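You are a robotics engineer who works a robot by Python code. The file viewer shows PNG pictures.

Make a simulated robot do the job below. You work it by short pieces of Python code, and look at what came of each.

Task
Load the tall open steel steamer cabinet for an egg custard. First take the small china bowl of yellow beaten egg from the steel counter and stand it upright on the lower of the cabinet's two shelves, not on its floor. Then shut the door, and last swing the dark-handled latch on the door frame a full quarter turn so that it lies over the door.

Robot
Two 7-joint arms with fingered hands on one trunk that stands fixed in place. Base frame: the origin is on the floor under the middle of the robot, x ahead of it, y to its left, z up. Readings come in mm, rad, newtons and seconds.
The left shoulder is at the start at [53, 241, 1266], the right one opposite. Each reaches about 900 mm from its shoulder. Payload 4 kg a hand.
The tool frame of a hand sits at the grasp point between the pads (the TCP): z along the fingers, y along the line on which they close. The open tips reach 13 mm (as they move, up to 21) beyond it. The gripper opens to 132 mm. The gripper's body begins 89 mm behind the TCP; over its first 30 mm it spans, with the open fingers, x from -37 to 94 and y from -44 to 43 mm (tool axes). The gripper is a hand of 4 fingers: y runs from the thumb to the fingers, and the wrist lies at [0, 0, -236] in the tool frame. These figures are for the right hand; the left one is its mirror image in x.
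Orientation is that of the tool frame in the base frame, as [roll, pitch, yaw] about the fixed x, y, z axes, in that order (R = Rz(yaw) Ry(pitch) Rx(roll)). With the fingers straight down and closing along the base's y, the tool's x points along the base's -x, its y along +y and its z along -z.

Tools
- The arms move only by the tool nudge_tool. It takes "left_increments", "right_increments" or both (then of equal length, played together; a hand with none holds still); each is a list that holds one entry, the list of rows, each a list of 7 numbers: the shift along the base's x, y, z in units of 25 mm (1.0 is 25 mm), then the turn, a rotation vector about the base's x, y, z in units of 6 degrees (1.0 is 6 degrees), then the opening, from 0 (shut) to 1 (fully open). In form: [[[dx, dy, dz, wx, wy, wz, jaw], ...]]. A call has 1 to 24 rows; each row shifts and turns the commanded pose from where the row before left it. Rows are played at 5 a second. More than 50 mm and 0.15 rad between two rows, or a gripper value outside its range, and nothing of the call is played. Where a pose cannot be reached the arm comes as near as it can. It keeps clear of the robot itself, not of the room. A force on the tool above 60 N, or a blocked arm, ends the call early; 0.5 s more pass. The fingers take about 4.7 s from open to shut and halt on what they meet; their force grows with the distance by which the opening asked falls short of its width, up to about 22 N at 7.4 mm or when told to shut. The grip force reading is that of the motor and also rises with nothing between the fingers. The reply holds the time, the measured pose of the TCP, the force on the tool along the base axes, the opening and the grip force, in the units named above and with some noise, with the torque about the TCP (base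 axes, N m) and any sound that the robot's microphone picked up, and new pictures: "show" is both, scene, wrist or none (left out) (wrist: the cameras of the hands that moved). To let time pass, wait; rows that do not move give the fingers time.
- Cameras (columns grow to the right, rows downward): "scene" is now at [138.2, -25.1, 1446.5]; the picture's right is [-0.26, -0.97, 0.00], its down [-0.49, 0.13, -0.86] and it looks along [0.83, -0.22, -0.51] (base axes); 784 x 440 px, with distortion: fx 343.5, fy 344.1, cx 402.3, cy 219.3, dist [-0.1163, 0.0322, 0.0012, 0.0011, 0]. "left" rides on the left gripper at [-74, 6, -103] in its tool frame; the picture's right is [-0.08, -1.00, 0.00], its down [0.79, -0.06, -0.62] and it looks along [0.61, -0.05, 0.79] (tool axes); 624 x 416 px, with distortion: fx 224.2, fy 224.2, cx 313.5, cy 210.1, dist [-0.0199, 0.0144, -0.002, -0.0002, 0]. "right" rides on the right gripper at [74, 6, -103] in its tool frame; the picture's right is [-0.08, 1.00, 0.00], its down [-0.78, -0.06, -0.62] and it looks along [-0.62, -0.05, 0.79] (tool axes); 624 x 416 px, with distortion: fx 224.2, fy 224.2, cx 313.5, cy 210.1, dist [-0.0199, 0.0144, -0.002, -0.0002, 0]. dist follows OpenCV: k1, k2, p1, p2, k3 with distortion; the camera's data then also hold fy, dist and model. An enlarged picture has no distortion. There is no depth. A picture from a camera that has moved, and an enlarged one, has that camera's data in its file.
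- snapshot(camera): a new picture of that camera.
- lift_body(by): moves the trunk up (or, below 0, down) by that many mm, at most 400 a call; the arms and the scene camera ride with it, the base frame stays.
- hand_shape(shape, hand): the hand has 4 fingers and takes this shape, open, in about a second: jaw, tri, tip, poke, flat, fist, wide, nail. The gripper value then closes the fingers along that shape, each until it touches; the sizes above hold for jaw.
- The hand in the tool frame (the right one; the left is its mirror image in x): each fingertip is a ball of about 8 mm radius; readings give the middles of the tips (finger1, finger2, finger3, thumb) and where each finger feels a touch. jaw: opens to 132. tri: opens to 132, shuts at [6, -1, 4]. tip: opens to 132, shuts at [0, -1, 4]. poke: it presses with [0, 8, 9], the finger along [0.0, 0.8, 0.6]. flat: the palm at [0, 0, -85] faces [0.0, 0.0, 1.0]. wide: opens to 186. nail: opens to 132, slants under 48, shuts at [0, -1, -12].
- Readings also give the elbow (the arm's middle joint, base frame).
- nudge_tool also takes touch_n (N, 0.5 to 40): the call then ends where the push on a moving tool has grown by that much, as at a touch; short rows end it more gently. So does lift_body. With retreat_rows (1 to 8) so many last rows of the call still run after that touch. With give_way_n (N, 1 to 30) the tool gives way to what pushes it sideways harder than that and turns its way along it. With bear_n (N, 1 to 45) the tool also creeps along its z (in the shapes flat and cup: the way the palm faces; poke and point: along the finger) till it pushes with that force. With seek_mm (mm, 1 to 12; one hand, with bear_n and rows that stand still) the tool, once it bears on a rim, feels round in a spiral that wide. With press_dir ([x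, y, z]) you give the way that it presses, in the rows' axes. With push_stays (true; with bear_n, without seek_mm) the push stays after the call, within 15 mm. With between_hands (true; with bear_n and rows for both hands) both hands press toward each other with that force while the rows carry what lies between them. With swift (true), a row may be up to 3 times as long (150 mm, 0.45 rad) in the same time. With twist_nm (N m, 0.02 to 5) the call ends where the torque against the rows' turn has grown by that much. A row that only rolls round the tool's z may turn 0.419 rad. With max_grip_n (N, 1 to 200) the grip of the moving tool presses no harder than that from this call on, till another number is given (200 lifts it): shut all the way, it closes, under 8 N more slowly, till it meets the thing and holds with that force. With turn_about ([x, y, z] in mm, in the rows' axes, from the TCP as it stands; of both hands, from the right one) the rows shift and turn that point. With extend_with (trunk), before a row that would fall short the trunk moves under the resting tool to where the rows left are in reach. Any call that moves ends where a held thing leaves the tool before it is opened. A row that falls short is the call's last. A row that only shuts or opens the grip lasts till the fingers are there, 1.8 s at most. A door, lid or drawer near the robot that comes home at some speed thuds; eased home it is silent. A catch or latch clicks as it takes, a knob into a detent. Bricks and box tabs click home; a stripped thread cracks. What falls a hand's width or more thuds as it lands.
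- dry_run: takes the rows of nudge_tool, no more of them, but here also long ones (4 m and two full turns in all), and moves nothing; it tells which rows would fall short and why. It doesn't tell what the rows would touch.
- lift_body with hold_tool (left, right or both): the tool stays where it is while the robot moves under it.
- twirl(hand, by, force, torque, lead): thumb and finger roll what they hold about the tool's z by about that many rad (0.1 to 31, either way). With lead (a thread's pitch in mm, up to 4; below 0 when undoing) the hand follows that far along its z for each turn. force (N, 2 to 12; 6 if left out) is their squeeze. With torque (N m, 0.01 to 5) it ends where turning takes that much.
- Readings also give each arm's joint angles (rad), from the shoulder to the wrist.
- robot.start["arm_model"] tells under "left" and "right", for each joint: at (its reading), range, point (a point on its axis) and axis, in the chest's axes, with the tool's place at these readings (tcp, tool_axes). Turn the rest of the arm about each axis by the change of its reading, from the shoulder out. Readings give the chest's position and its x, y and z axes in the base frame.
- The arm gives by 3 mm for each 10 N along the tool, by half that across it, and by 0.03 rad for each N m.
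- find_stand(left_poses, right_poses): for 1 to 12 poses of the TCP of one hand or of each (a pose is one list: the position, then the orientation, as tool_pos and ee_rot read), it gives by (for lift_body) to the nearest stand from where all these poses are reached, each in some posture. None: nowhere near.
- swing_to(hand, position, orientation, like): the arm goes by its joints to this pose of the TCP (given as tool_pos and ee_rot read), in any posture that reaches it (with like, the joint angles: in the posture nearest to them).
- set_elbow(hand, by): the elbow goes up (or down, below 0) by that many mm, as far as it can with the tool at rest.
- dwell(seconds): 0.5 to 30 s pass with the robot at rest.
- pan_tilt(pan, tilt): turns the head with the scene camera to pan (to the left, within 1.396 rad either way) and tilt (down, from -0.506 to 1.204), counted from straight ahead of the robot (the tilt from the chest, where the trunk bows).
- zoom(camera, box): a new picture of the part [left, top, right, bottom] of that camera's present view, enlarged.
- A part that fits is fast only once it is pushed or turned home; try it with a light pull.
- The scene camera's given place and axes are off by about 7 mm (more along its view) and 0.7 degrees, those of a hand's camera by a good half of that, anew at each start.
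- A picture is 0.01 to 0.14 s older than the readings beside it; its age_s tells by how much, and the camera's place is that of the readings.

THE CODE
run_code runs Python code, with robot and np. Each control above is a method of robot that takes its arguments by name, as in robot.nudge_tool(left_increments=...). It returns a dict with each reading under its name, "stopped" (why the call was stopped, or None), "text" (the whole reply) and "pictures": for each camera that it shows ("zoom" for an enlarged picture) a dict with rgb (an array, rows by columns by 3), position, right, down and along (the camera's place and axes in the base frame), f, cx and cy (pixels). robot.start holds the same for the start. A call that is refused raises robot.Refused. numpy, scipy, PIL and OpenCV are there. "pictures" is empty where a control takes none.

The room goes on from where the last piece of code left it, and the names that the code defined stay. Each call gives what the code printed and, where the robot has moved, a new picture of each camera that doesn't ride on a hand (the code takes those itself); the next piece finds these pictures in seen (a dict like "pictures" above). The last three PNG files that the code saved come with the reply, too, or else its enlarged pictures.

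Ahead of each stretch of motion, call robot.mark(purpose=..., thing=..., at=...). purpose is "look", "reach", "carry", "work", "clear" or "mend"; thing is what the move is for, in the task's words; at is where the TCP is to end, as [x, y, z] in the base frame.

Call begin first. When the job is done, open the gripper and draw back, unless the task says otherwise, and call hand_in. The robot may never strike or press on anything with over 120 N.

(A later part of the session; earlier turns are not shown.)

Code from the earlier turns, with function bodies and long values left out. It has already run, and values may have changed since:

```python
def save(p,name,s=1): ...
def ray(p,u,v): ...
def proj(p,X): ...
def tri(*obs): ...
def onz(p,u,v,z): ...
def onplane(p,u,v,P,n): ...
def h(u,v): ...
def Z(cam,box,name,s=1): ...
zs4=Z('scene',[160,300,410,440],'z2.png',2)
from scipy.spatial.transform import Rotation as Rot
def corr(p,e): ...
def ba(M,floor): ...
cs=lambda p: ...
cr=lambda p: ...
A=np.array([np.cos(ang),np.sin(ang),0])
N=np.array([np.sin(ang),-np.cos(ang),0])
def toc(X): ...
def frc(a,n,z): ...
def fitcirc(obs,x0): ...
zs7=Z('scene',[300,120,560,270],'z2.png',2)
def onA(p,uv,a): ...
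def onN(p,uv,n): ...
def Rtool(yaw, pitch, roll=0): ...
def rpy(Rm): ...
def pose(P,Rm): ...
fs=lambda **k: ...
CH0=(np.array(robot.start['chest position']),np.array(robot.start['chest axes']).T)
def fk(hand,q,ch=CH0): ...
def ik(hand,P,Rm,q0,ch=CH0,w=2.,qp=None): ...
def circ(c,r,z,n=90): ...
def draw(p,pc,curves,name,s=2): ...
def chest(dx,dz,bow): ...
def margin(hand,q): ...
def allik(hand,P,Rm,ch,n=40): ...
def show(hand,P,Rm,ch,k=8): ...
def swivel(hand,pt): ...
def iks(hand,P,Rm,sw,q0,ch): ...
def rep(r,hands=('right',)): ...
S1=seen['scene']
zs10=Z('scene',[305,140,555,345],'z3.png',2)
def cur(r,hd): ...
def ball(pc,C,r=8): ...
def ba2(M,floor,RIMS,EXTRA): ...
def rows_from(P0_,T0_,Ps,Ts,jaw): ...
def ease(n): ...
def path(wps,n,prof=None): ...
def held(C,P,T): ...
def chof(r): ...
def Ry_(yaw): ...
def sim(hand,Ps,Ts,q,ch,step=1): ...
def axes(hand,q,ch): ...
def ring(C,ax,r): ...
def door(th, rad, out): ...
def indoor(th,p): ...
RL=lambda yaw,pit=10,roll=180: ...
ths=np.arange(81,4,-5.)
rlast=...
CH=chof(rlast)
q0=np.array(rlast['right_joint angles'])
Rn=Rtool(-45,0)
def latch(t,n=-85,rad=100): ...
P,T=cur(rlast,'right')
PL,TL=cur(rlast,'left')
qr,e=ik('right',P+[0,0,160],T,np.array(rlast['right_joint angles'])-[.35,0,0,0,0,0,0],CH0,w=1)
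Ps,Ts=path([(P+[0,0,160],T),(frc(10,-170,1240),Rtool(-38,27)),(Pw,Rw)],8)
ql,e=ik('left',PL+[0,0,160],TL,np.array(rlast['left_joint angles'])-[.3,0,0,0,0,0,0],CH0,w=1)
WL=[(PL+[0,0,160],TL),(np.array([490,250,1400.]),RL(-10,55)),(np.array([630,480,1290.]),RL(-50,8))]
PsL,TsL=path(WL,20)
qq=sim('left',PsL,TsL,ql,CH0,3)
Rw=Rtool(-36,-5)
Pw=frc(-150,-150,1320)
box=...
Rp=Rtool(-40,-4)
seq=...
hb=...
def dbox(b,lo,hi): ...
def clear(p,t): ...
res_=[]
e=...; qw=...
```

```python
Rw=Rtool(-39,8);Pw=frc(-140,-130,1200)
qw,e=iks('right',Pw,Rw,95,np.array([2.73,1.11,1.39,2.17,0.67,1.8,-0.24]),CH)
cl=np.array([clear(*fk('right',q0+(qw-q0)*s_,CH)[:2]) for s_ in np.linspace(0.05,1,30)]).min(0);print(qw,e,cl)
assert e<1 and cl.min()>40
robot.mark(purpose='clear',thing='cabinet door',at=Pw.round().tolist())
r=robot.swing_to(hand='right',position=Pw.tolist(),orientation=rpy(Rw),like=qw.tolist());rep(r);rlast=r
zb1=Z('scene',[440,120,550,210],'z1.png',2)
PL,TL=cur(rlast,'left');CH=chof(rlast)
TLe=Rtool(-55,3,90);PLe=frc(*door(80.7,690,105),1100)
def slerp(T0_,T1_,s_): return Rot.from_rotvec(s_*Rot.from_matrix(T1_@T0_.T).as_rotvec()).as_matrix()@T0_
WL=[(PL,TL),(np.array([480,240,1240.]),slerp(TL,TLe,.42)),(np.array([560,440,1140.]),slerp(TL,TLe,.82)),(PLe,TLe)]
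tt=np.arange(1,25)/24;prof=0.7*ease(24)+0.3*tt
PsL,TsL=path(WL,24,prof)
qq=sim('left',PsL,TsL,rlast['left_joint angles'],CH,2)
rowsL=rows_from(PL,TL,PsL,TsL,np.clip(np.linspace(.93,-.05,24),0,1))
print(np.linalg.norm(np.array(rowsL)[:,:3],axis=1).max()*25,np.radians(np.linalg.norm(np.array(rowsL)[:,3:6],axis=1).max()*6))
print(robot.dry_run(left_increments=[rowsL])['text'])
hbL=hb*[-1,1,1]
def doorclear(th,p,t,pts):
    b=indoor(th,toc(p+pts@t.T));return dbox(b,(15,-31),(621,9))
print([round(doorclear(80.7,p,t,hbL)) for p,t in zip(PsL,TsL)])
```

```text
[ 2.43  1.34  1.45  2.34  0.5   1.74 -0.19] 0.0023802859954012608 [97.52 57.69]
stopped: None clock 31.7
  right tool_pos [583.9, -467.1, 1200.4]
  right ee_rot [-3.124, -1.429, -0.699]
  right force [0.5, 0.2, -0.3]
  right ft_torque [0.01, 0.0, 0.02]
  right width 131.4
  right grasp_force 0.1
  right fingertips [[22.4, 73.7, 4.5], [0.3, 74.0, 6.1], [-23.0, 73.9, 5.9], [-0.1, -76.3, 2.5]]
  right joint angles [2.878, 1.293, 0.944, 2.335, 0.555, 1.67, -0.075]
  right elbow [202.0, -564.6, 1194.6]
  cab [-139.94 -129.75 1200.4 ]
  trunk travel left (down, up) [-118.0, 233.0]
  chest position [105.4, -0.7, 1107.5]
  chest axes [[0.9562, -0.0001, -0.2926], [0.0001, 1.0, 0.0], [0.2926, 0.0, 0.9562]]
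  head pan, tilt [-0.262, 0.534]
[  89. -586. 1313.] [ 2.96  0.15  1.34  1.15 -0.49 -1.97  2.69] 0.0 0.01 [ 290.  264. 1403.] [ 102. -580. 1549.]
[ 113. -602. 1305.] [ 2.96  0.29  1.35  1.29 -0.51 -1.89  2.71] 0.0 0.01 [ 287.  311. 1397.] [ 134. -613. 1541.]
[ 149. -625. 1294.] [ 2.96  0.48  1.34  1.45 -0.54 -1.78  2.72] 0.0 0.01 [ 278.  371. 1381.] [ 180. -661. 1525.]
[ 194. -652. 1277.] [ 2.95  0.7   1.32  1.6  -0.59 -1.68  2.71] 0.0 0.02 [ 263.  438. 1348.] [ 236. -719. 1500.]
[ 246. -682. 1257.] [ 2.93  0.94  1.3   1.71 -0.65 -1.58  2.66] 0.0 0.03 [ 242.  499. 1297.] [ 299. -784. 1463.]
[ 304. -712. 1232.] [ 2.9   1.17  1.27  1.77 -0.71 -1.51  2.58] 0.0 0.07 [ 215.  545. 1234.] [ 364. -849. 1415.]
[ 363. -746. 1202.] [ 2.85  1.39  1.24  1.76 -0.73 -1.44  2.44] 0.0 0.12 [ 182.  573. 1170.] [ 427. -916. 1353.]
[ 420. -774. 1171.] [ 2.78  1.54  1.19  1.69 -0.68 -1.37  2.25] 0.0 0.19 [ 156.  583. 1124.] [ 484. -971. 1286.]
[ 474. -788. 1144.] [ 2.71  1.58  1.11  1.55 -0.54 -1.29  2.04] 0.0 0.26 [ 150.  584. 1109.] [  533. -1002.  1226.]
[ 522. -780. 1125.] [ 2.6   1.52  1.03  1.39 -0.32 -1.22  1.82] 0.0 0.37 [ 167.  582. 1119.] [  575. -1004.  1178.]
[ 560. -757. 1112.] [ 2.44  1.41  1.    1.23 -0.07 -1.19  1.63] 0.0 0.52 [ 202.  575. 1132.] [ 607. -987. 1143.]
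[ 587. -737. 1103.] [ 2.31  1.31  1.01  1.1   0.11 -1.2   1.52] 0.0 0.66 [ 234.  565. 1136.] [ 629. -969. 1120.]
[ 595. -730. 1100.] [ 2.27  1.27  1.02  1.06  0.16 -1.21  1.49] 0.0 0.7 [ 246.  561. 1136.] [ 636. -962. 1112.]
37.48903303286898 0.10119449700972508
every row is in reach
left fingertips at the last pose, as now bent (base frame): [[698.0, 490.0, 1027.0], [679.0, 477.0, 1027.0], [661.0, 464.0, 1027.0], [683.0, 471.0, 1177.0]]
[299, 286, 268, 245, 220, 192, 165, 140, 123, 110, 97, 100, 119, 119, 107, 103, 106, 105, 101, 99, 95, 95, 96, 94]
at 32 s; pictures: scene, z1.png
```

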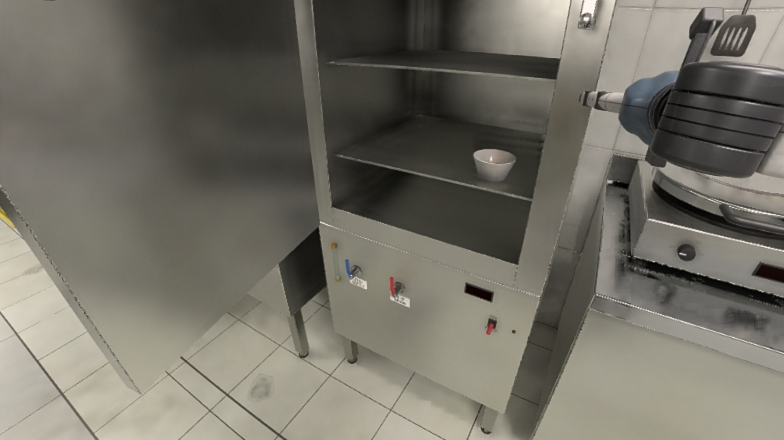

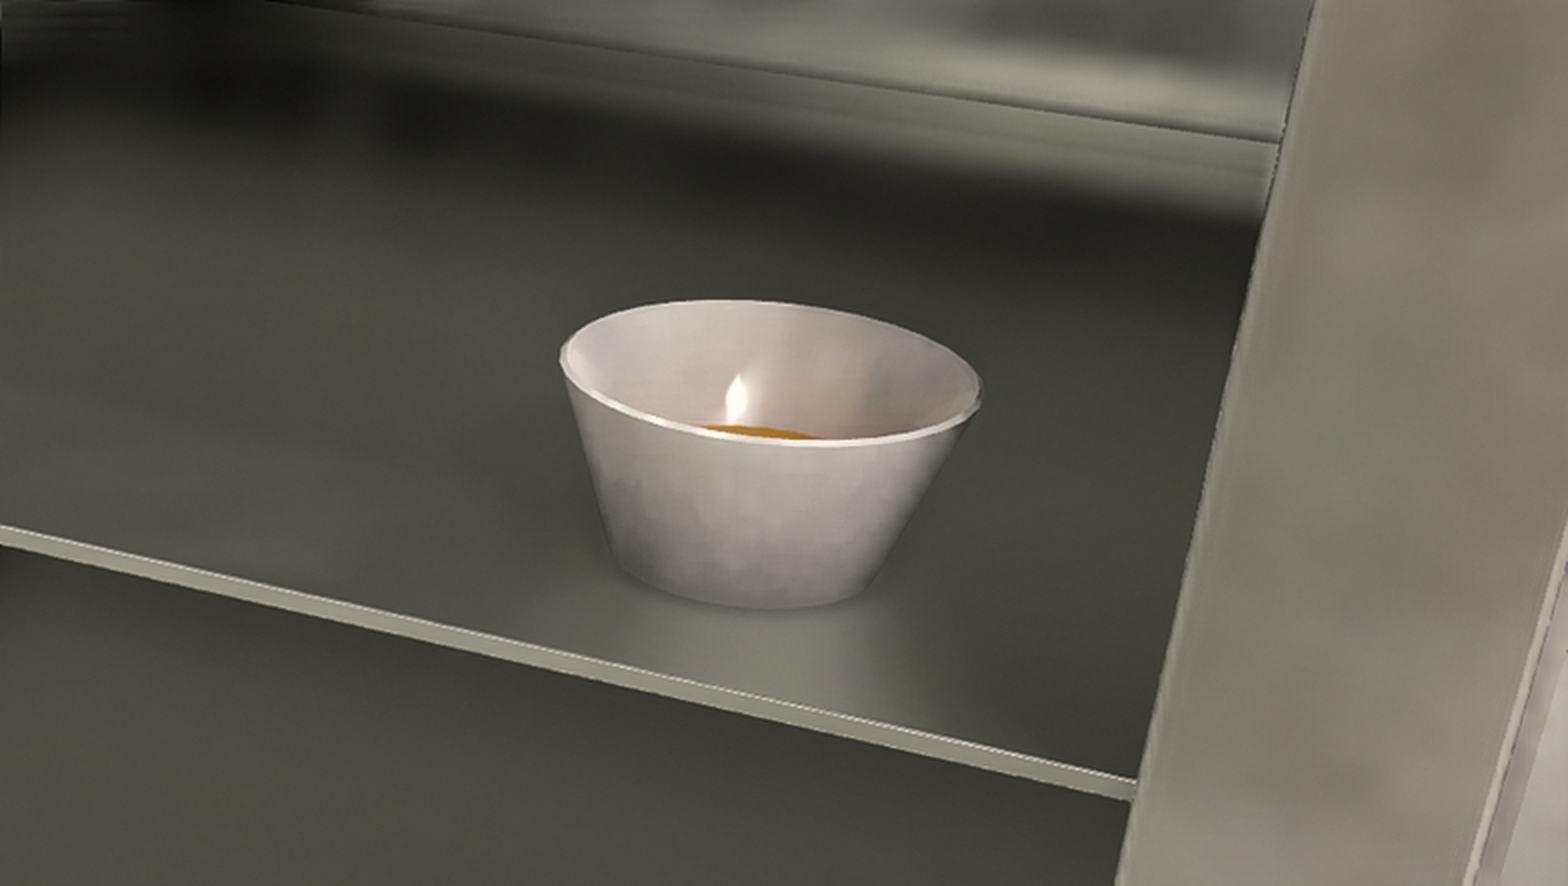

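```python
robot.mark(purpose='reach',thing='cabinet door',at=frc(*door(80.7,570,39),1100).round().tolist())
r=robot.nudge_tool(left_increments=[rowsL],show='wrist');rep(r,('left',));rlast=r
L1=r['pictures']['left']
vl=lambda th,rad,out,z0=742,z1=1500:np.linspace(frc(*door(th,rad,out),z0),frc(*door(th,rad,out),z1),30)
draw(L1,L1,[vl(80.7,620,8,850,1350),vl(80.7,620,-30,850,1350),[frc(*door(80.7,560,8),1100)]],'l1.png')
```

```text
stopped: None clock 36.9
  left tool_pos [677.6, 477.3, 1099.8]
  left ee_rot [-1.625, 0.0, -2.53]
  left force [0.2, -0.2, 0.0]
  left ft_torque [0.02, -0.01, 0.01]
  left width 0.0
  left grasp_force 2.9
  left fingertips [[-23.6, 2.3, 4.7], [0.3, 6.8, 6.2], [23.1, 1.7, 5.0], [-0.5, -8.0, 4.5]]
  left joint angles [2.213, 1.295, 1.119, 1.073, 0.106, -1.204, 1.524]
  left elbow [242.0, 563.0, 1129.4]
  cab [ 594.11 -731.29 1099.8 ]
  left joints allow a turn about the tool's z of [4.712, -1.571]
  trunk travel left (down, up) [-118.0, 233.0]
  chest position [107.6, -0.0, 1106.3]
  chest axes [[0.9553, -0.0001, -0.2957], [0.0, 1.0, -0.0001], [0.2957, 0.0001, 0.9553]]
  head pan, tilt [-0.262, 0.534]
at 37 s; pictures: scene, l1.png
```

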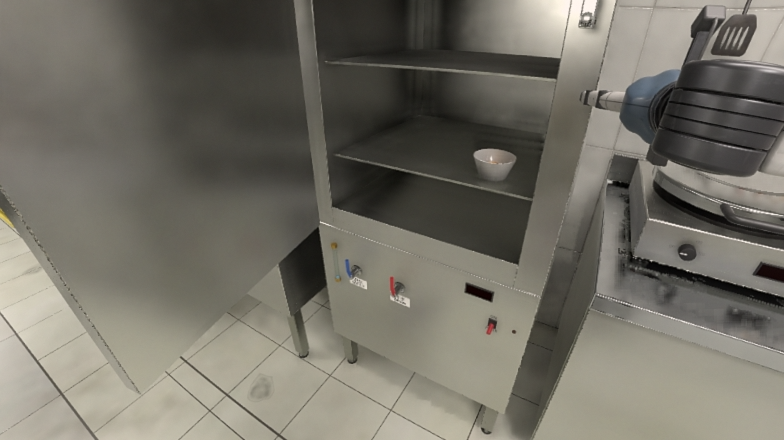

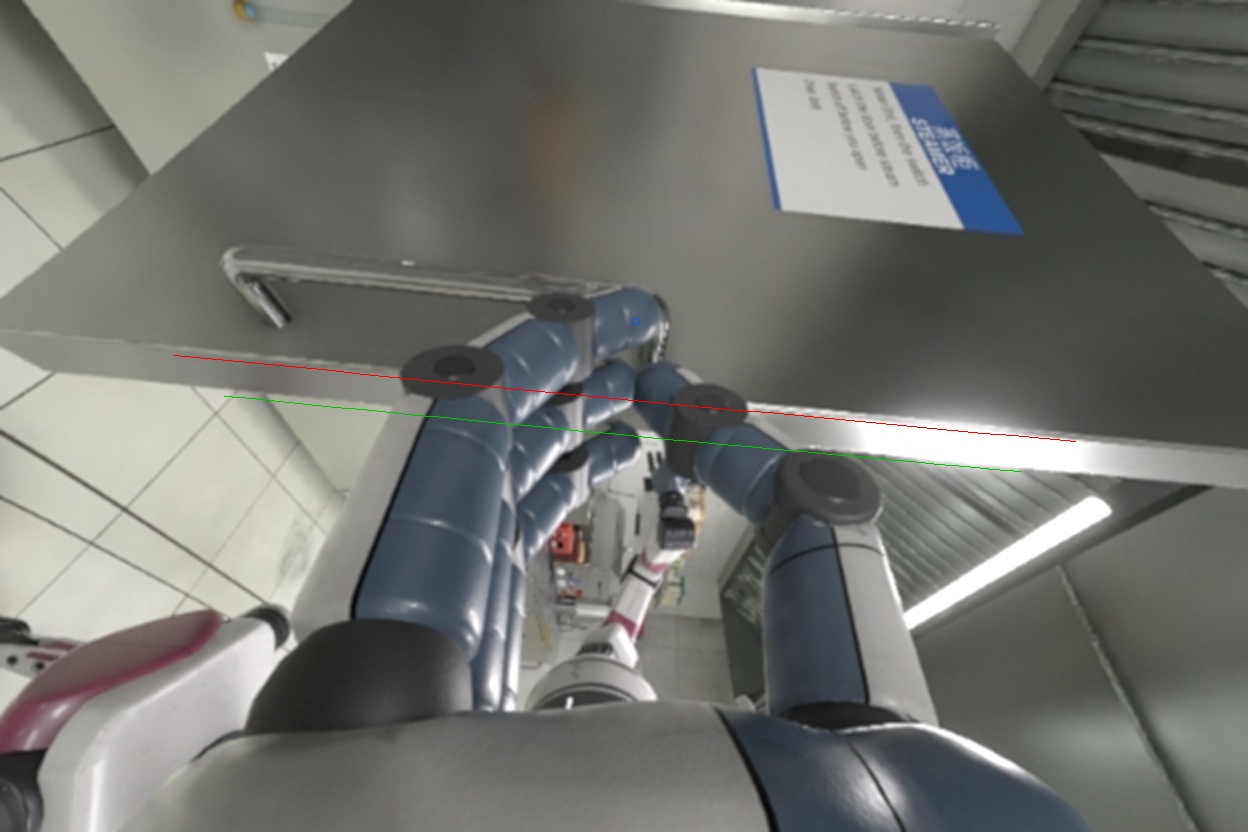

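```python
TH0=80.7
t=np.radians(TH0);vout=np.sin(t)*A-np.cos(t)*N
pb=onplane(L1,*h(281,321),frc(*door(TH0,560,8),0),vout);print(pb,indoor(TH0,toc(pb)))
pc=onz(L1,*h(229,257),pb[2]);print(pc,indoor(TH0,toc(pc)))
pt_=onplane(L1,*h(660,300),pc,vout);print(pt_,indoor(TH0,toc(pt_)))
for uv in [(400,262),(398,287)]: print(indoor(TH0,toc(onplane(L1,*h(*uv),pc,vout))))
zl2=Z('left',[90,100,350,220],'z1.png',2)
zl3=Z('left',[360,20,520,130],'z2.png',1)
CH=chof(rlast)
hr,ho=indoor(TH0,toc(pc))
for yaw in (-45,-50,-55,-60):
    for z in (1040,1070):
        T_=Rtool(yaw,5,180);p=frc(*door(0,hr,ho),z)-3*T_[:,2]
        q,e=ik('left',p,T_,np.array([2.0,-.3,1.4,.9,.3,.3,.3]),CH,w=.3);print(yaw,z,toc(p),q,round(e,1))
```

```text
[705.58 338.69 892.29] [587.93   8.  ]
[731.54 374.21 892.29] [587.57  51.99]
[ 731.   374.6 1111.5] [588.24  51.99]
[578.58  51.99]
[596.98  51.99]
-45 1040 [  15.43  -86.98 1040.26] [ 1.78 -0.39  1.57  0.87  0.05  0.47 -0.11] 9.9
-45 1070 [  15.43  -86.98 1070.26] [ 1.85 -0.39  1.57  0.88  0.15  0.48 -0.15] 9.3
-50 1040 [  15.69  -86.97 1040.26] [ 1.78 -0.39  1.57  0.82  0.09  0.34 -0.15] 3.8
-50 1070 [  15.69  -86.97 1070.26] [ 1.85 -0.39  1.57  0.82  0.22  0.35 -0.22] 3.1
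-55 1040 [  15.95  -86.94 1040.26] [ 1.79 -0.39  1.57  0.75  0.2   0.19 -0.26] 0.4
-55 1070 [  15.95  -86.94 1070.26] [ 1.9  -0.39  1.48  0.76  0.27  0.19 -0.16] 0.0
-60 1040 [  16.2   -86.88 1040.26] [ 1.81 -0.39  1.51  0.69  0.57  0.04 -0.57] 0.2
-60 1070 [  16.2   -86.88 1070.26] [ 1.92 -0.39  1.42  0.7   0.45  0.04 -0.29] 0.1
at 37 s; pictures: z1.png, z2.png
```

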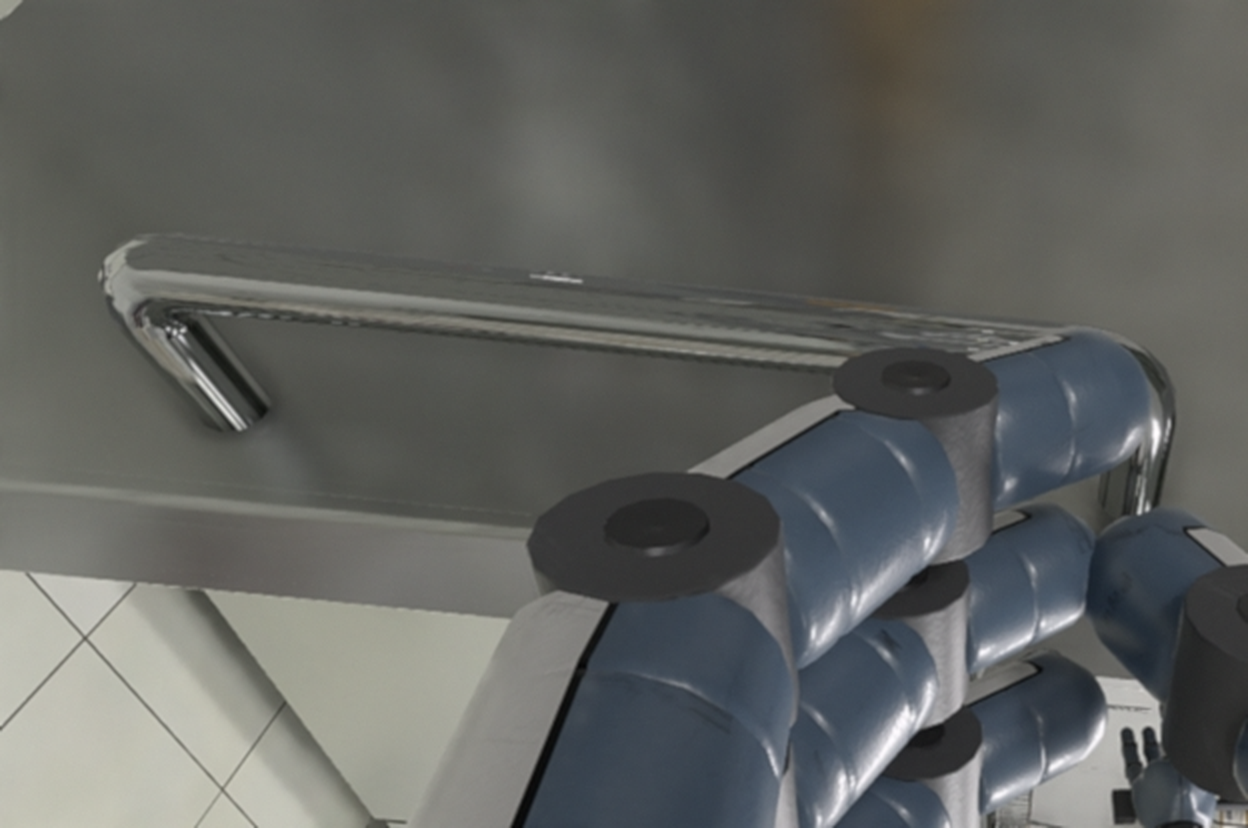

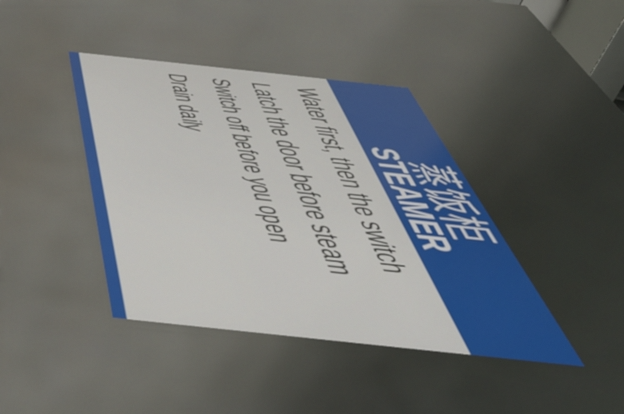

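```python
def pushpose(th,extra=0,z=1215):
    yaw=np.interp(th,[6,TH0],[-50,-67]);al=np.radians((45-th)-yaw)
    out=8+23*abs(np.cos(al))+5*np.sin(al)+9
    return frc(*door(th,565,out+extra),z),Rtool(yaw,0.5,90)
PL,TL=cur(rlast,'left')
p1,t1=pushpose(TH0,9)
Pa,Ta=path([(PL,TL),(frc(*door(TH0,645,85),1195),slerp(TL,t1,.6)),(p1,t1)],9,0.8*ease(9)+0.2*np.arange(1,10)/9)
thl=TH0+0.9-np.cumsum([.6,.6,.6,.7,1,1.3,1.6,1.8,1.8,1.6,1.2,.6])
PsL=Pa+[pushpose(t)[0] for t in thl];TsL=Ta+[pushpose(t)[1] for t in thl]
qq=sim('left',PsL,TsL,rlast['left_joint angles'],CH,4)
rest=np.linspace(thl[-1],6,12)
sim('left',[pushpose(t)[0] for t in rest],[pushpose(t)[1] for t in rest],qq,CH,2)
rowsL=rows_from(PL,TL,PsL,TsL,0)
d=robot.dry_run(left_increments=[rowsL])['text'];print(d,thl[-1])
if d.startswith('every row'):
    robot.mark(purpose='work',thing='cabinet door',at=pushpose(6)[0].round().tolist())
    r=robot.nudge_tool(left_increments=[rowsL],show='both');rep(r,('left',));rlast=r
    S2=r['pictures']['scene'];th=thl[-1]
    def doorcurves(th): return [vl(th,620,8,742,1400),vl(th,620,-30,742,1400),np.linspace(frc(*door(th,620,-30),742),frc(*door(th,17,-27),742),30)]
    draw(S2,cs(S2),doorcurves(th),'s1.png')
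    save(r['pictures']['left'],'l1.png')
```

```text
[ 594. -729. 1111.] [ 2.23  1.29  1.12  1.06  0.09 -1.22  1.55] 0.0 0.73 [ 246.  563. 1131.] [ 637. -961. 1123.]
[ 582. -678. 1197.] [ 2.29  1.08  1.16  0.85  0.12 -1.35  1.68] 0.0 0.65 [ 301.  531. 1165.] [ 653. -903. 1203.]
[ 559. -597. 1215.] [ 2.24  0.9   1.2   0.75  0.18 -1.35  1.69] 0.0 0.66 [ 351.  492. 1175.] [ 648. -816. 1217.]
[ 535. -594. 1215.] [ 2.29  0.99  1.19  0.97  0.15 -1.21  1.69] 0.0 0.67 [ 326.  512. 1177.] [ 622. -814. 1217.]
[ 478. -584. 1215.] [ 2.38  1.11  1.17  1.34  0.11 -0.96  1.71] 0.0 0.59 [ 287.  537. 1176.] [ 561. -806. 1217.]
[ 428. -571. 1215.] [ 2.43  1.17  1.16  1.58  0.08 -0.75  1.75] 0.0 0.53 [ 268.  547. 1175.] [ 506. -794. 1217.]
[ 428. -571. 1215.] [ 2.43  1.17  1.16  1.58  0.08 -0.75  1.75] 0.0 0.53 [ 268.  547. 1175.] [ 506. -794. 1217.]
[ 324. -525. 1215.] [ 2.49  1.14  1.16  1.94  0.07 -0.33  1.8 ] 0.0 0.47 [ 270.  542. 1188.] [ 392. -751. 1217.]
[ 231. -459. 1215.] [2.44 0.94 1.26 2.09 0.1  0.07 1.83] 0.0 0.42 [ 323.  500. 1215.] [ 289. -688. 1217.]
[ 153. -375. 1215.] [2.39 0.61 1.33 2.03 0.13 0.38 1.88] 0.0 0.48 [ 389.  413. 1243.] [ 200. -607. 1217.]
[  93. -278. 1215.] [2.36 0.26 1.35 1.76 0.17 0.5  1.9 ] 0.0 0.6 [ 429.  300. 1255.] [ 130. -511. 1217.]
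[  55. -170. 1215.] [ 2.33 -0.09  1.32  1.3   0.24  0.42  1.89] 0.0 0.31 [ 434.  180. 1244.] [  80. -405. 1217.]
[  43. -113. 1215.] [ 2.31 -0.31  1.25  0.93  0.33  0.28  1.86] 0.0 0.09 [ 419.  110. 1228.] [  64. -349. 1217.]
every row is in reach
left fingertips at the last pose, as now bent (base frame): [[698.0, 252.0, 1214.0], [678.0, 241.0, 1210.0], [657.0, 232.0, 1214.0], [677.0, 243.0, 1224.0]] 68.2
stopped: None clock 41.6
  left tool_pos [674.9, 246.6, 1216.0]
  left ee_rot [-1.577, -0.001, -2.69]
  left force [0.0, 0.2, 0.3]
  left ft_torque [0.01, 0.02, 0.01]
  left width 0.0
  left grasp_force 3.4
  left fingertips [[-22.4, 1.9, 3.8], [0.3, 6.8, 6.2], [23.4, 1.6, 3.9], [-0.1, -7.5, 3.4]]
  left joint angles [2.412, 1.171, 1.19, 1.573, 0.063, -0.754, 1.756]
  left elbow [266.0, 547.8, 1173.4]
  cab [ 429.07 -570.07 1216.  ]
  left joints allow a turn about the tool's z of [5.236, -1.745]
  trunk travel left (down, up) [-118.0, 233.0]
  chest position [107.8, -0.1, 1106.0]
  chest axes [[0.9551, 0.0, -0.2964], [0.0, 1.0, 0.0], [0.2964, 0.0, 0.9551]]
  head pan, tilt [-0.262, 0.534]
at 42 s; pictures: scene, s1.png, l1.png
```

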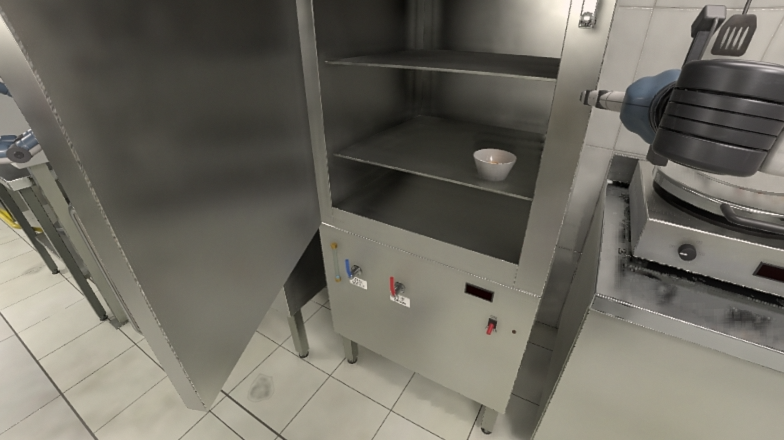

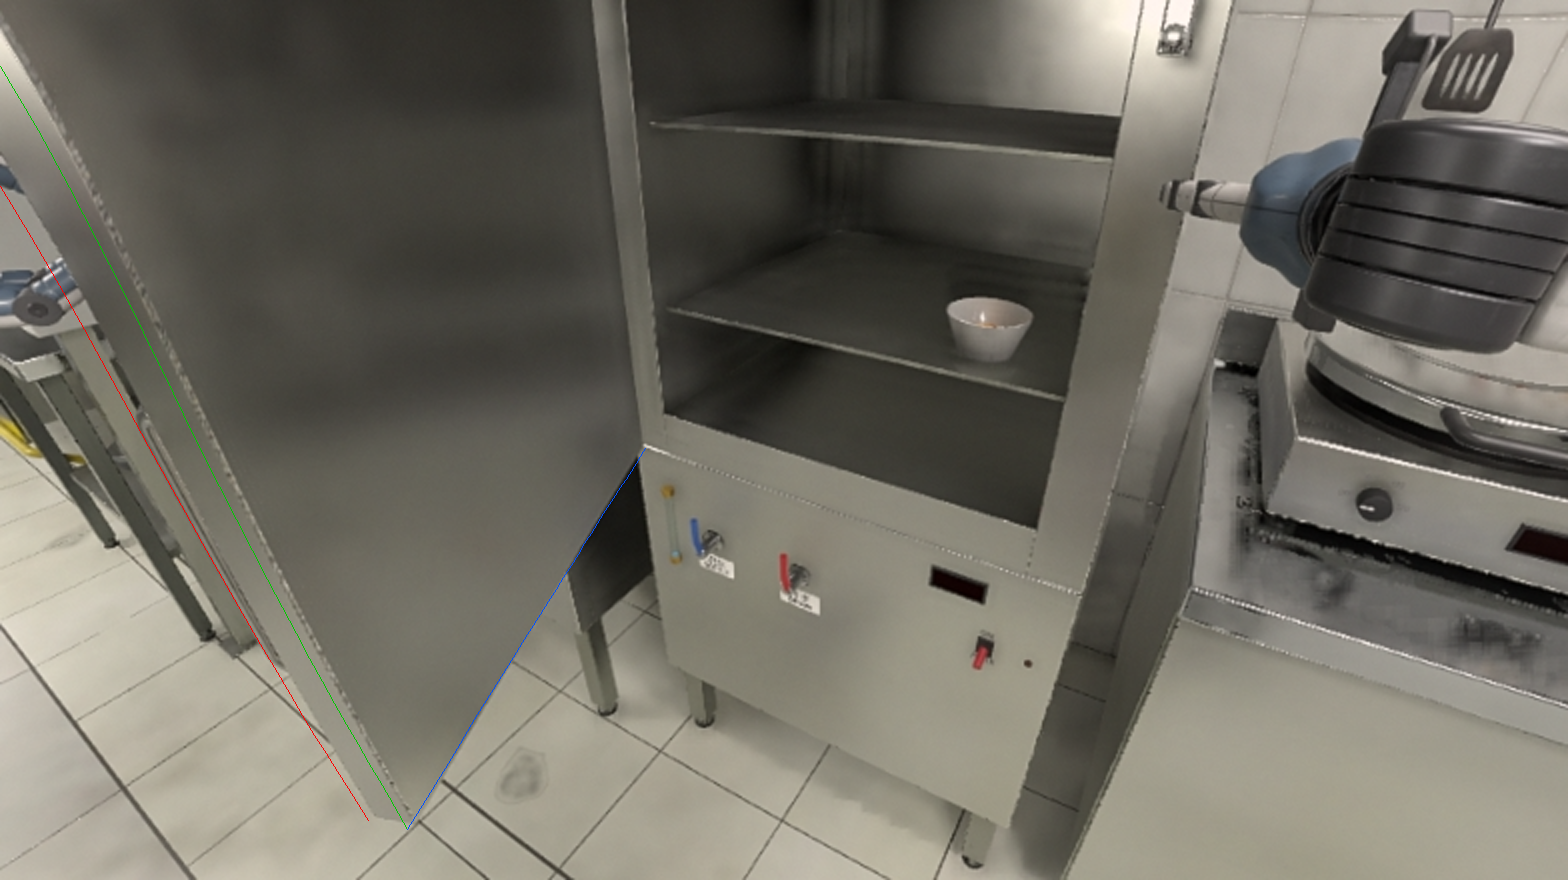

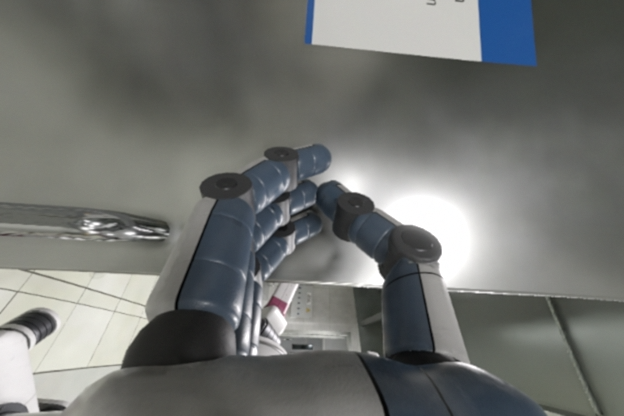

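```python
zd=Z('scene',[150,330,300,430],'z1.png',1)
ze=Z('scene',[270,190,370,290],'z2.png',1)
S2=seen['scene']
for uv in [(207.5,411),(188,409)]: 
    p=toc(onz(cs(S2),*uv,742));print(p,indoor(68.2,p))
for zb_ in (742,750,760,768):
    print(zb_,[toc(onz(cs(p),*uv,zb_))[:2].round() for p,uv in [(zs4,h(216,599)),(S1,(139.5,394)),(S2,(207.5,411)),(zs7,h(162,768)),(zs10,h(314,368))]])
```

```text
[ 343.81 -589.53  742.  ] [613.91 -33.61]
[ 374.88 -605.87  742.  ] [617.55   1.31]
742 [array([ 473., -639.]), array([ 475., -639.]), array([ 344., -590.]), array([575., -46.]), array([575., -45.])]
750 [array([ 466., -640.]), array([ 467., -640.]), array([ 338., -591.]), array([567., -54.]), array([565., -54.])]
760 [array([ 457., -642.]), array([ 456., -641.]), array([ 330., -593.]), array([556., -64.]), array([553., -66.])]
768 [array([ 450., -643.]), array([ 448., -642.]), array([ 324., -594.]), array([548., -72.]), array([544., -76.])]
at 42 s; pictures: z1.png, z2.png
```

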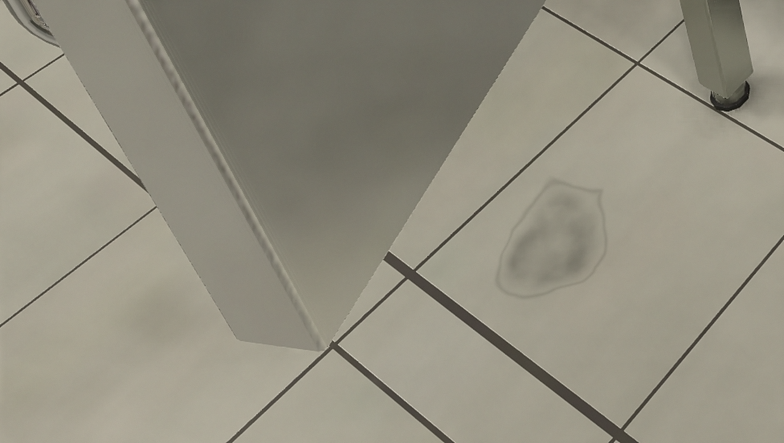

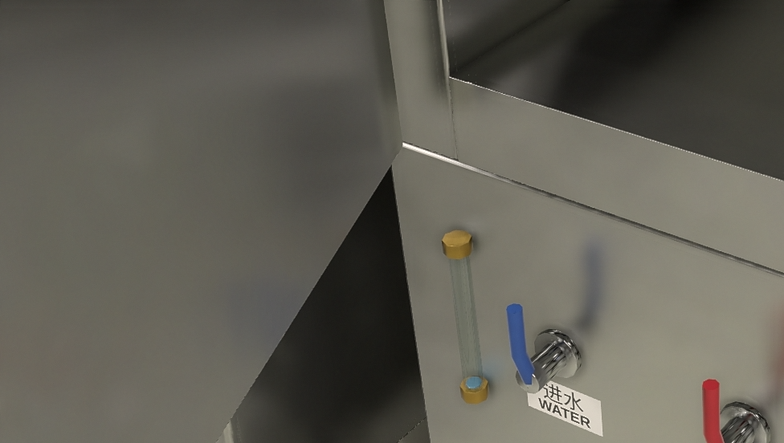

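```python
for zb_ in (735,742,750):
    a1=np.array([toc(onz(cs(p),*uv,zb_))[:2] for p,uv in [(zs4,h(216,599)),(zs4,h(142,566)),(zs7,h(162,768))]])
    a2=np.array([toc(onz(cs(p),*uv,zb_))[:2] for p,uv in [(zd,(326,352)),(zd,(238,340)),(ze,(402,148))]])
    an=[np.degrees(np.arctan2(*(a[2]-a[0])[::-1])) for a in (a1,a2)]
    dl=np.radians(an[1]-an[0]);R2_=np.array([[np.cos(dl),-np.sin(dl)],[np.sin(dl),np.cos(dl)]])
    Hh=np.linalg.solve(np.eye(2)-R2_,a2[0]-R2_@a1[0])
    dl=-np.radians(an[0]);R2_=np.array([[np.cos(dl),-np.sin(dl)],[np.sin(dl),np.cos(dl)]])
    print(zb_,a1.ravel(),a2.ravel(),an,'hinge',Hh,'closed',((a1-Hh)@R2_.T+Hh).ravel(),np.linalg.norm(a1[2]-a1[0]),np.linalg.norm(a2[2]-a2[0]))
Rv=robot.snapshot(camera='right')['pictures']['right'];save(Rv,'r1.png',2)
```

```text
735 [ 478.81 -637.37  516.59 -644.26  582.02  -38.5 ] [ 346.53 -589.05  382.63 -604.4   584.34  -28.79] [np.float64(80.22168060192776), np.float64(67.00095302072175)] hinge [621.12 -42.5 ] closed [ 10.73  -3.28  10.36 -41.68 618.43  -3.28] 607.6970691299219 608.641939639554
742 [ 472.64 -638.55  510.05 -645.37  574.84  -45.53] [ 341.1  -590.27  376.74 -605.42  575.88  -37.14] [np.float64(80.22168060192776), np.float64(67.00095302072174)] hinge [615.17 -46.9 ] closed [  7.91  -6.92   7.54 -44.95 609.68  -6.92] 601.7668362556415 600.8902369983037
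750 [ 465.58 -639.9   502.57 -646.65  566.63  -53.55] [ 334.9  -591.66  370.01 -606.59  566.21  -46.69] [np.float64(80.22168060192774), np.float64(67.00095302072174)] hinge [608.37 -51.93] closed [  4.69 -11.08   4.32 -48.68 599.68 -11.08] 594.9894272564636 592.0311482654464
at 42 s; pictures: r1.png
```

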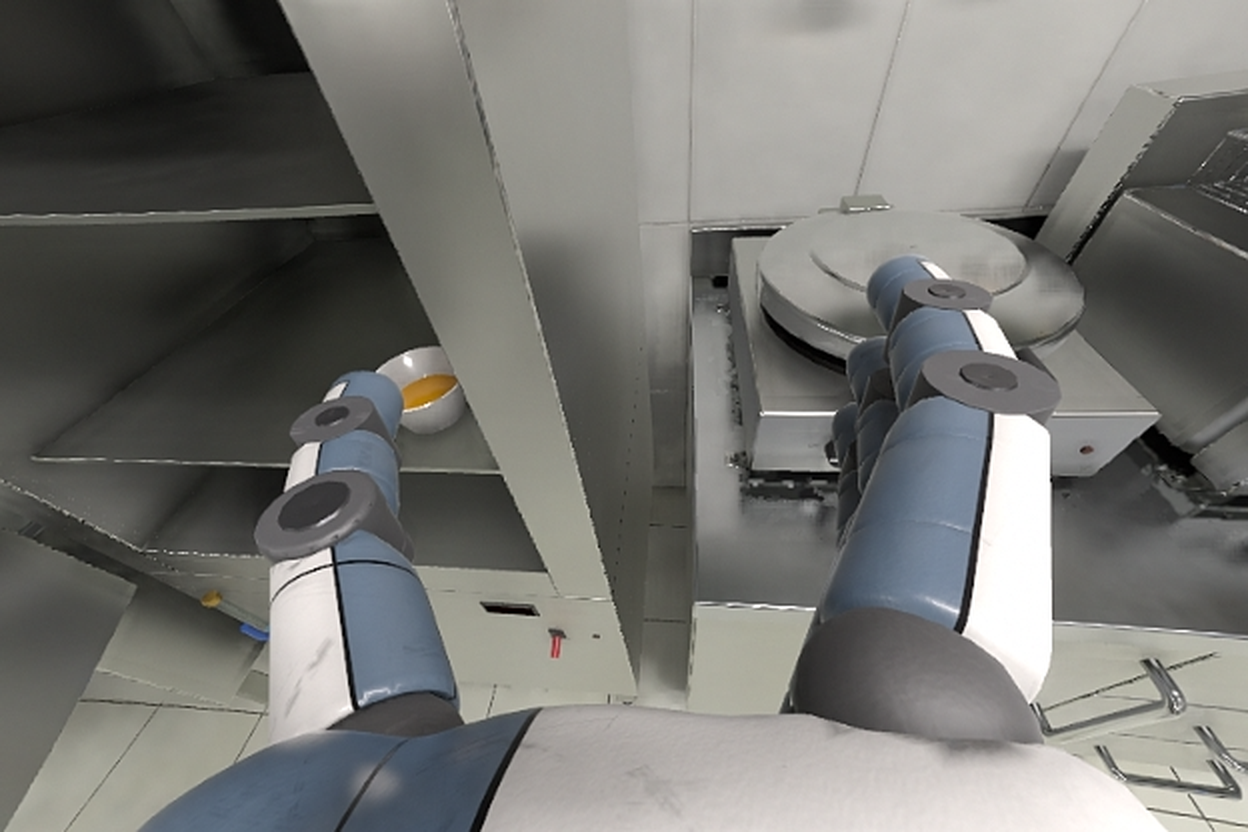

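```python
def pushpose(th,extra=0,z=1215):
    yaw=np.interp(th,[6,TH0],[-50,-67]);al=np.radians((45-th)-yaw)
    out=8+23*abs(np.cos(al))+5*np.sin(al)+9
    return frc(*door(th,np.interp(th,[6,68.2],[552,565]),out+extra),z),Rtool(yaw,0.5,90)
v=np.r_[.7,1.0,1.6,2.4,3.2,[3.9]*7,np.linspace(3.7,.35,12)];v*=(68.2-6)/v.sum();thl=68.2-np.cumsum(v);print(v)
PL,TL=cur(rlast,'left')
rowsL=rows_from(PL,TL,[pushpose(t)[0] for t in thl],[pushpose(t)[1] for t in thl],0)
d=robot.dry_run(left_increments=[rowsL])['text'];print(d)
if d.startswith('every row'):
    robot.mark(purpose='work',thing='cabinet door',at=pushpose(6)[0].round().tolist())
    r=robot.nudge_tool(left_increments=[rowsL],show='both');rep(r,('left',));rlast=r
    save(r['pictures']['left'],'l1.png')
    Rv=robot.snapshot(camera='right')['pictures']['right'];draw(Rv,cr(Rv),[vl(6,620,8,742,1300),vl(6,620,-30,742,1300)],'r1.png')
```

```text
[0.72 1.03 1.64 2.47 3.29 4.01 4.01 4.01 4.01 4.01 4.01 4.01 3.8  3.49 3.18 2.86 2.55 2.24 1.93 1.61 1.3  0.99 0.67 0.36]
left hand would fall short: row 23 (row 23: the arm would meet the robot's body; short by 7.0 mm and 0.0 rad; the last pose is in reach with the trunk moved by -50.0 mm; with extend_with the robot looks for a place from which the rows are in reach)
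left fingertips at the last pose, as now bent (base frame): [[756.0, -329.0, 1213.0], [739.0, -345.0, 1209.0], [720.0, -359.0, 1213.0], [737.0, -343.0, 1223.0]]
at 42 s; pictures: scene
```

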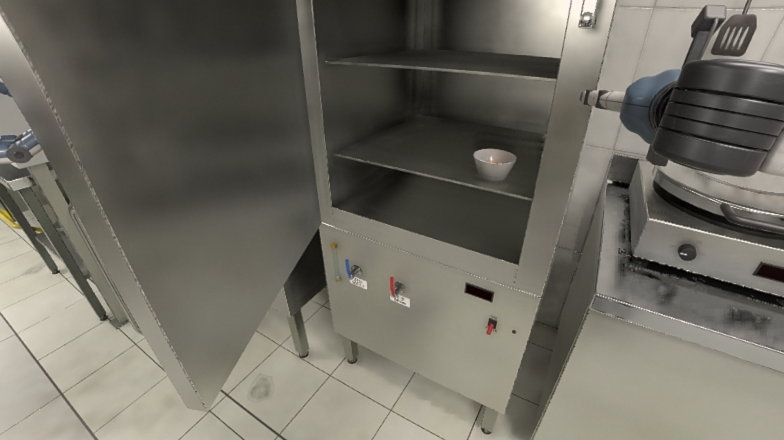

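```python
THE=9
v*=(68.2-THE)/v.sum();thl=68.2-np.cumsum(v)
rowsL=rows_from(PL,TL,[pushpose(t)[0] for t in thl],[pushpose(t)[1] for t in thl],0)
d=robot.dry_run(left_increments=[rowsL])['text'];print(d)
if d.startswith('every row'):
    robot.mark(purpose='work',thing='cabinet door',at=pushpose(THE)[0].round().tolist())
    r=robot.nudge_tool(left_increments=[rowsL],show='both');rep(r,('left',));rlast=r
    save(r['pictures']['left'],'l1.png')
    Rv=robot.snapshot(camera='right')['pictures']['right'];draw(Rv,cr(Rv),[vl(THE,620,8,742,1300),vl(THE,620,-30,742,1300)],'r1.png')
```

```text
every row is in reach
left fingertips at the last pose, as now bent (base frame): [[738.0, -305.0, 1213.0], [721.0, -321.0, 1209.0], [702.0, -334.0, 1213.0], [720.0, -319.0, 1223.0]]
stopped: None clock 46.6
  left tool_pos [716.9, -317.3, 1216.8]
  left ee_rot [-1.582, -0.001, -2.462]
  left force [0.4, -0.1, -0.8]
  left ft_torque [0.01, -0.02, 0.0]
  left width 0.0
  left grasp_force 2.8
  left fingertips [[-22.4, 1.9, 3.8], [0.3, 6.8, 6.2], [23.4, 1.6, 3.9], [-0.1, -7.5, 3.4]]
  left joint angles [2.316, -0.176, 1.281, 1.119, 0.257, 0.321, 1.894]
  left elbow [428.1, 152.8, 1239.8]
  cab [  60.03 -141.63 1216.8 ]
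  left joints allow a turn about the tool's z of [0.873, -2.269]
  trunk travel left (down, up) [-118.0, 233.0]
  chest position [107.4, -0.3, 1106.8]
  chest axes [[0.9557, 0.0001, -0.2943], [0.0, 1.0, 0.0002], [0.2943, -0.0002, 0.9557]]
  head pan, tilt [-0.262, 0.534]
at 47 s; pictures: scene, l1.png, r1.png
```

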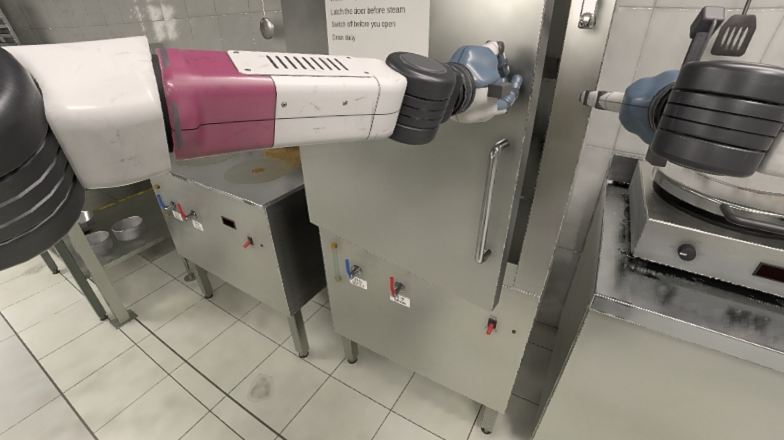

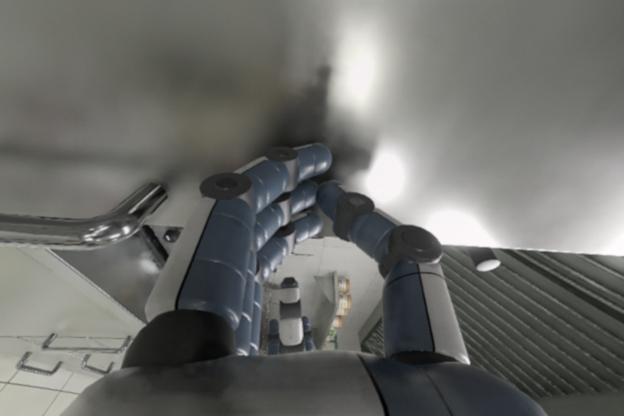

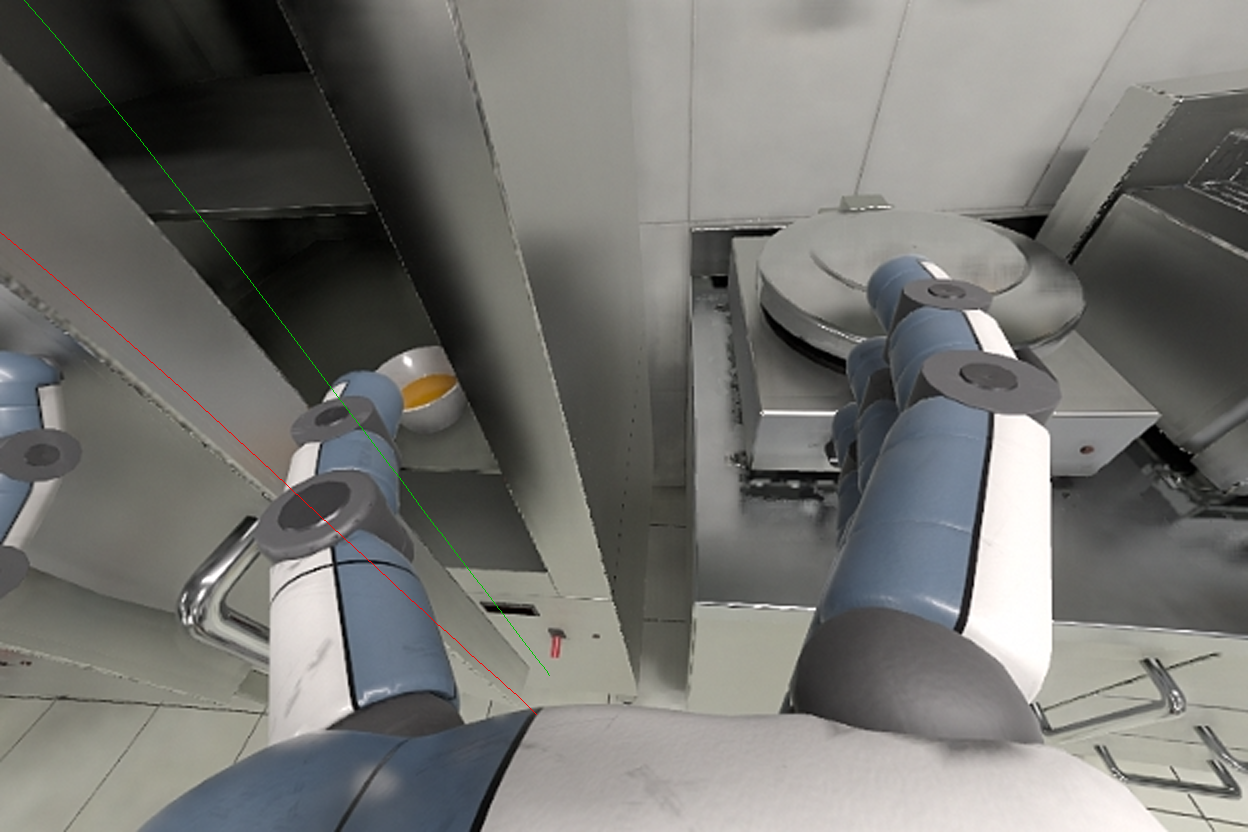

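```python
S3=seen['scene']
zf=Z('scene',[455,230,545,340],'z1.png',1)
zg=Z('right',[200,280,330,370],'z2.png',1)
def vline(obs):
    Am=[];b=[]
    for p,u,v in obs:
        o,d=ray(p,u,v);n_=np.array([-d[1],d[0]]);n_/=np.linalg.norm(n_);Am.append(n_);b.append(n_@o[:2])
    x=np.linalg.lstsq(np.array(Am),np.array(b),rcond=None)[0];return toc(np.r_[x,0])[:2],np.array(Am)@x-b
Lv=rlast['pictures']['left']
print('outer edge',vline([(cr(Rv),*h(5,275)),(cr(Rv),*h(265,490)),(Lv,500,248),(Lv,600,254)]))
zh=Z('scene',[520,0,620,70],'z3.png',1)
```

```text
outer edge (array([  18.5 , -129.17]), array([ 0.06, -0.06,  0.18, -0.18]))
at 47 s; pictures: z1.png, z2.png, z3.png
```

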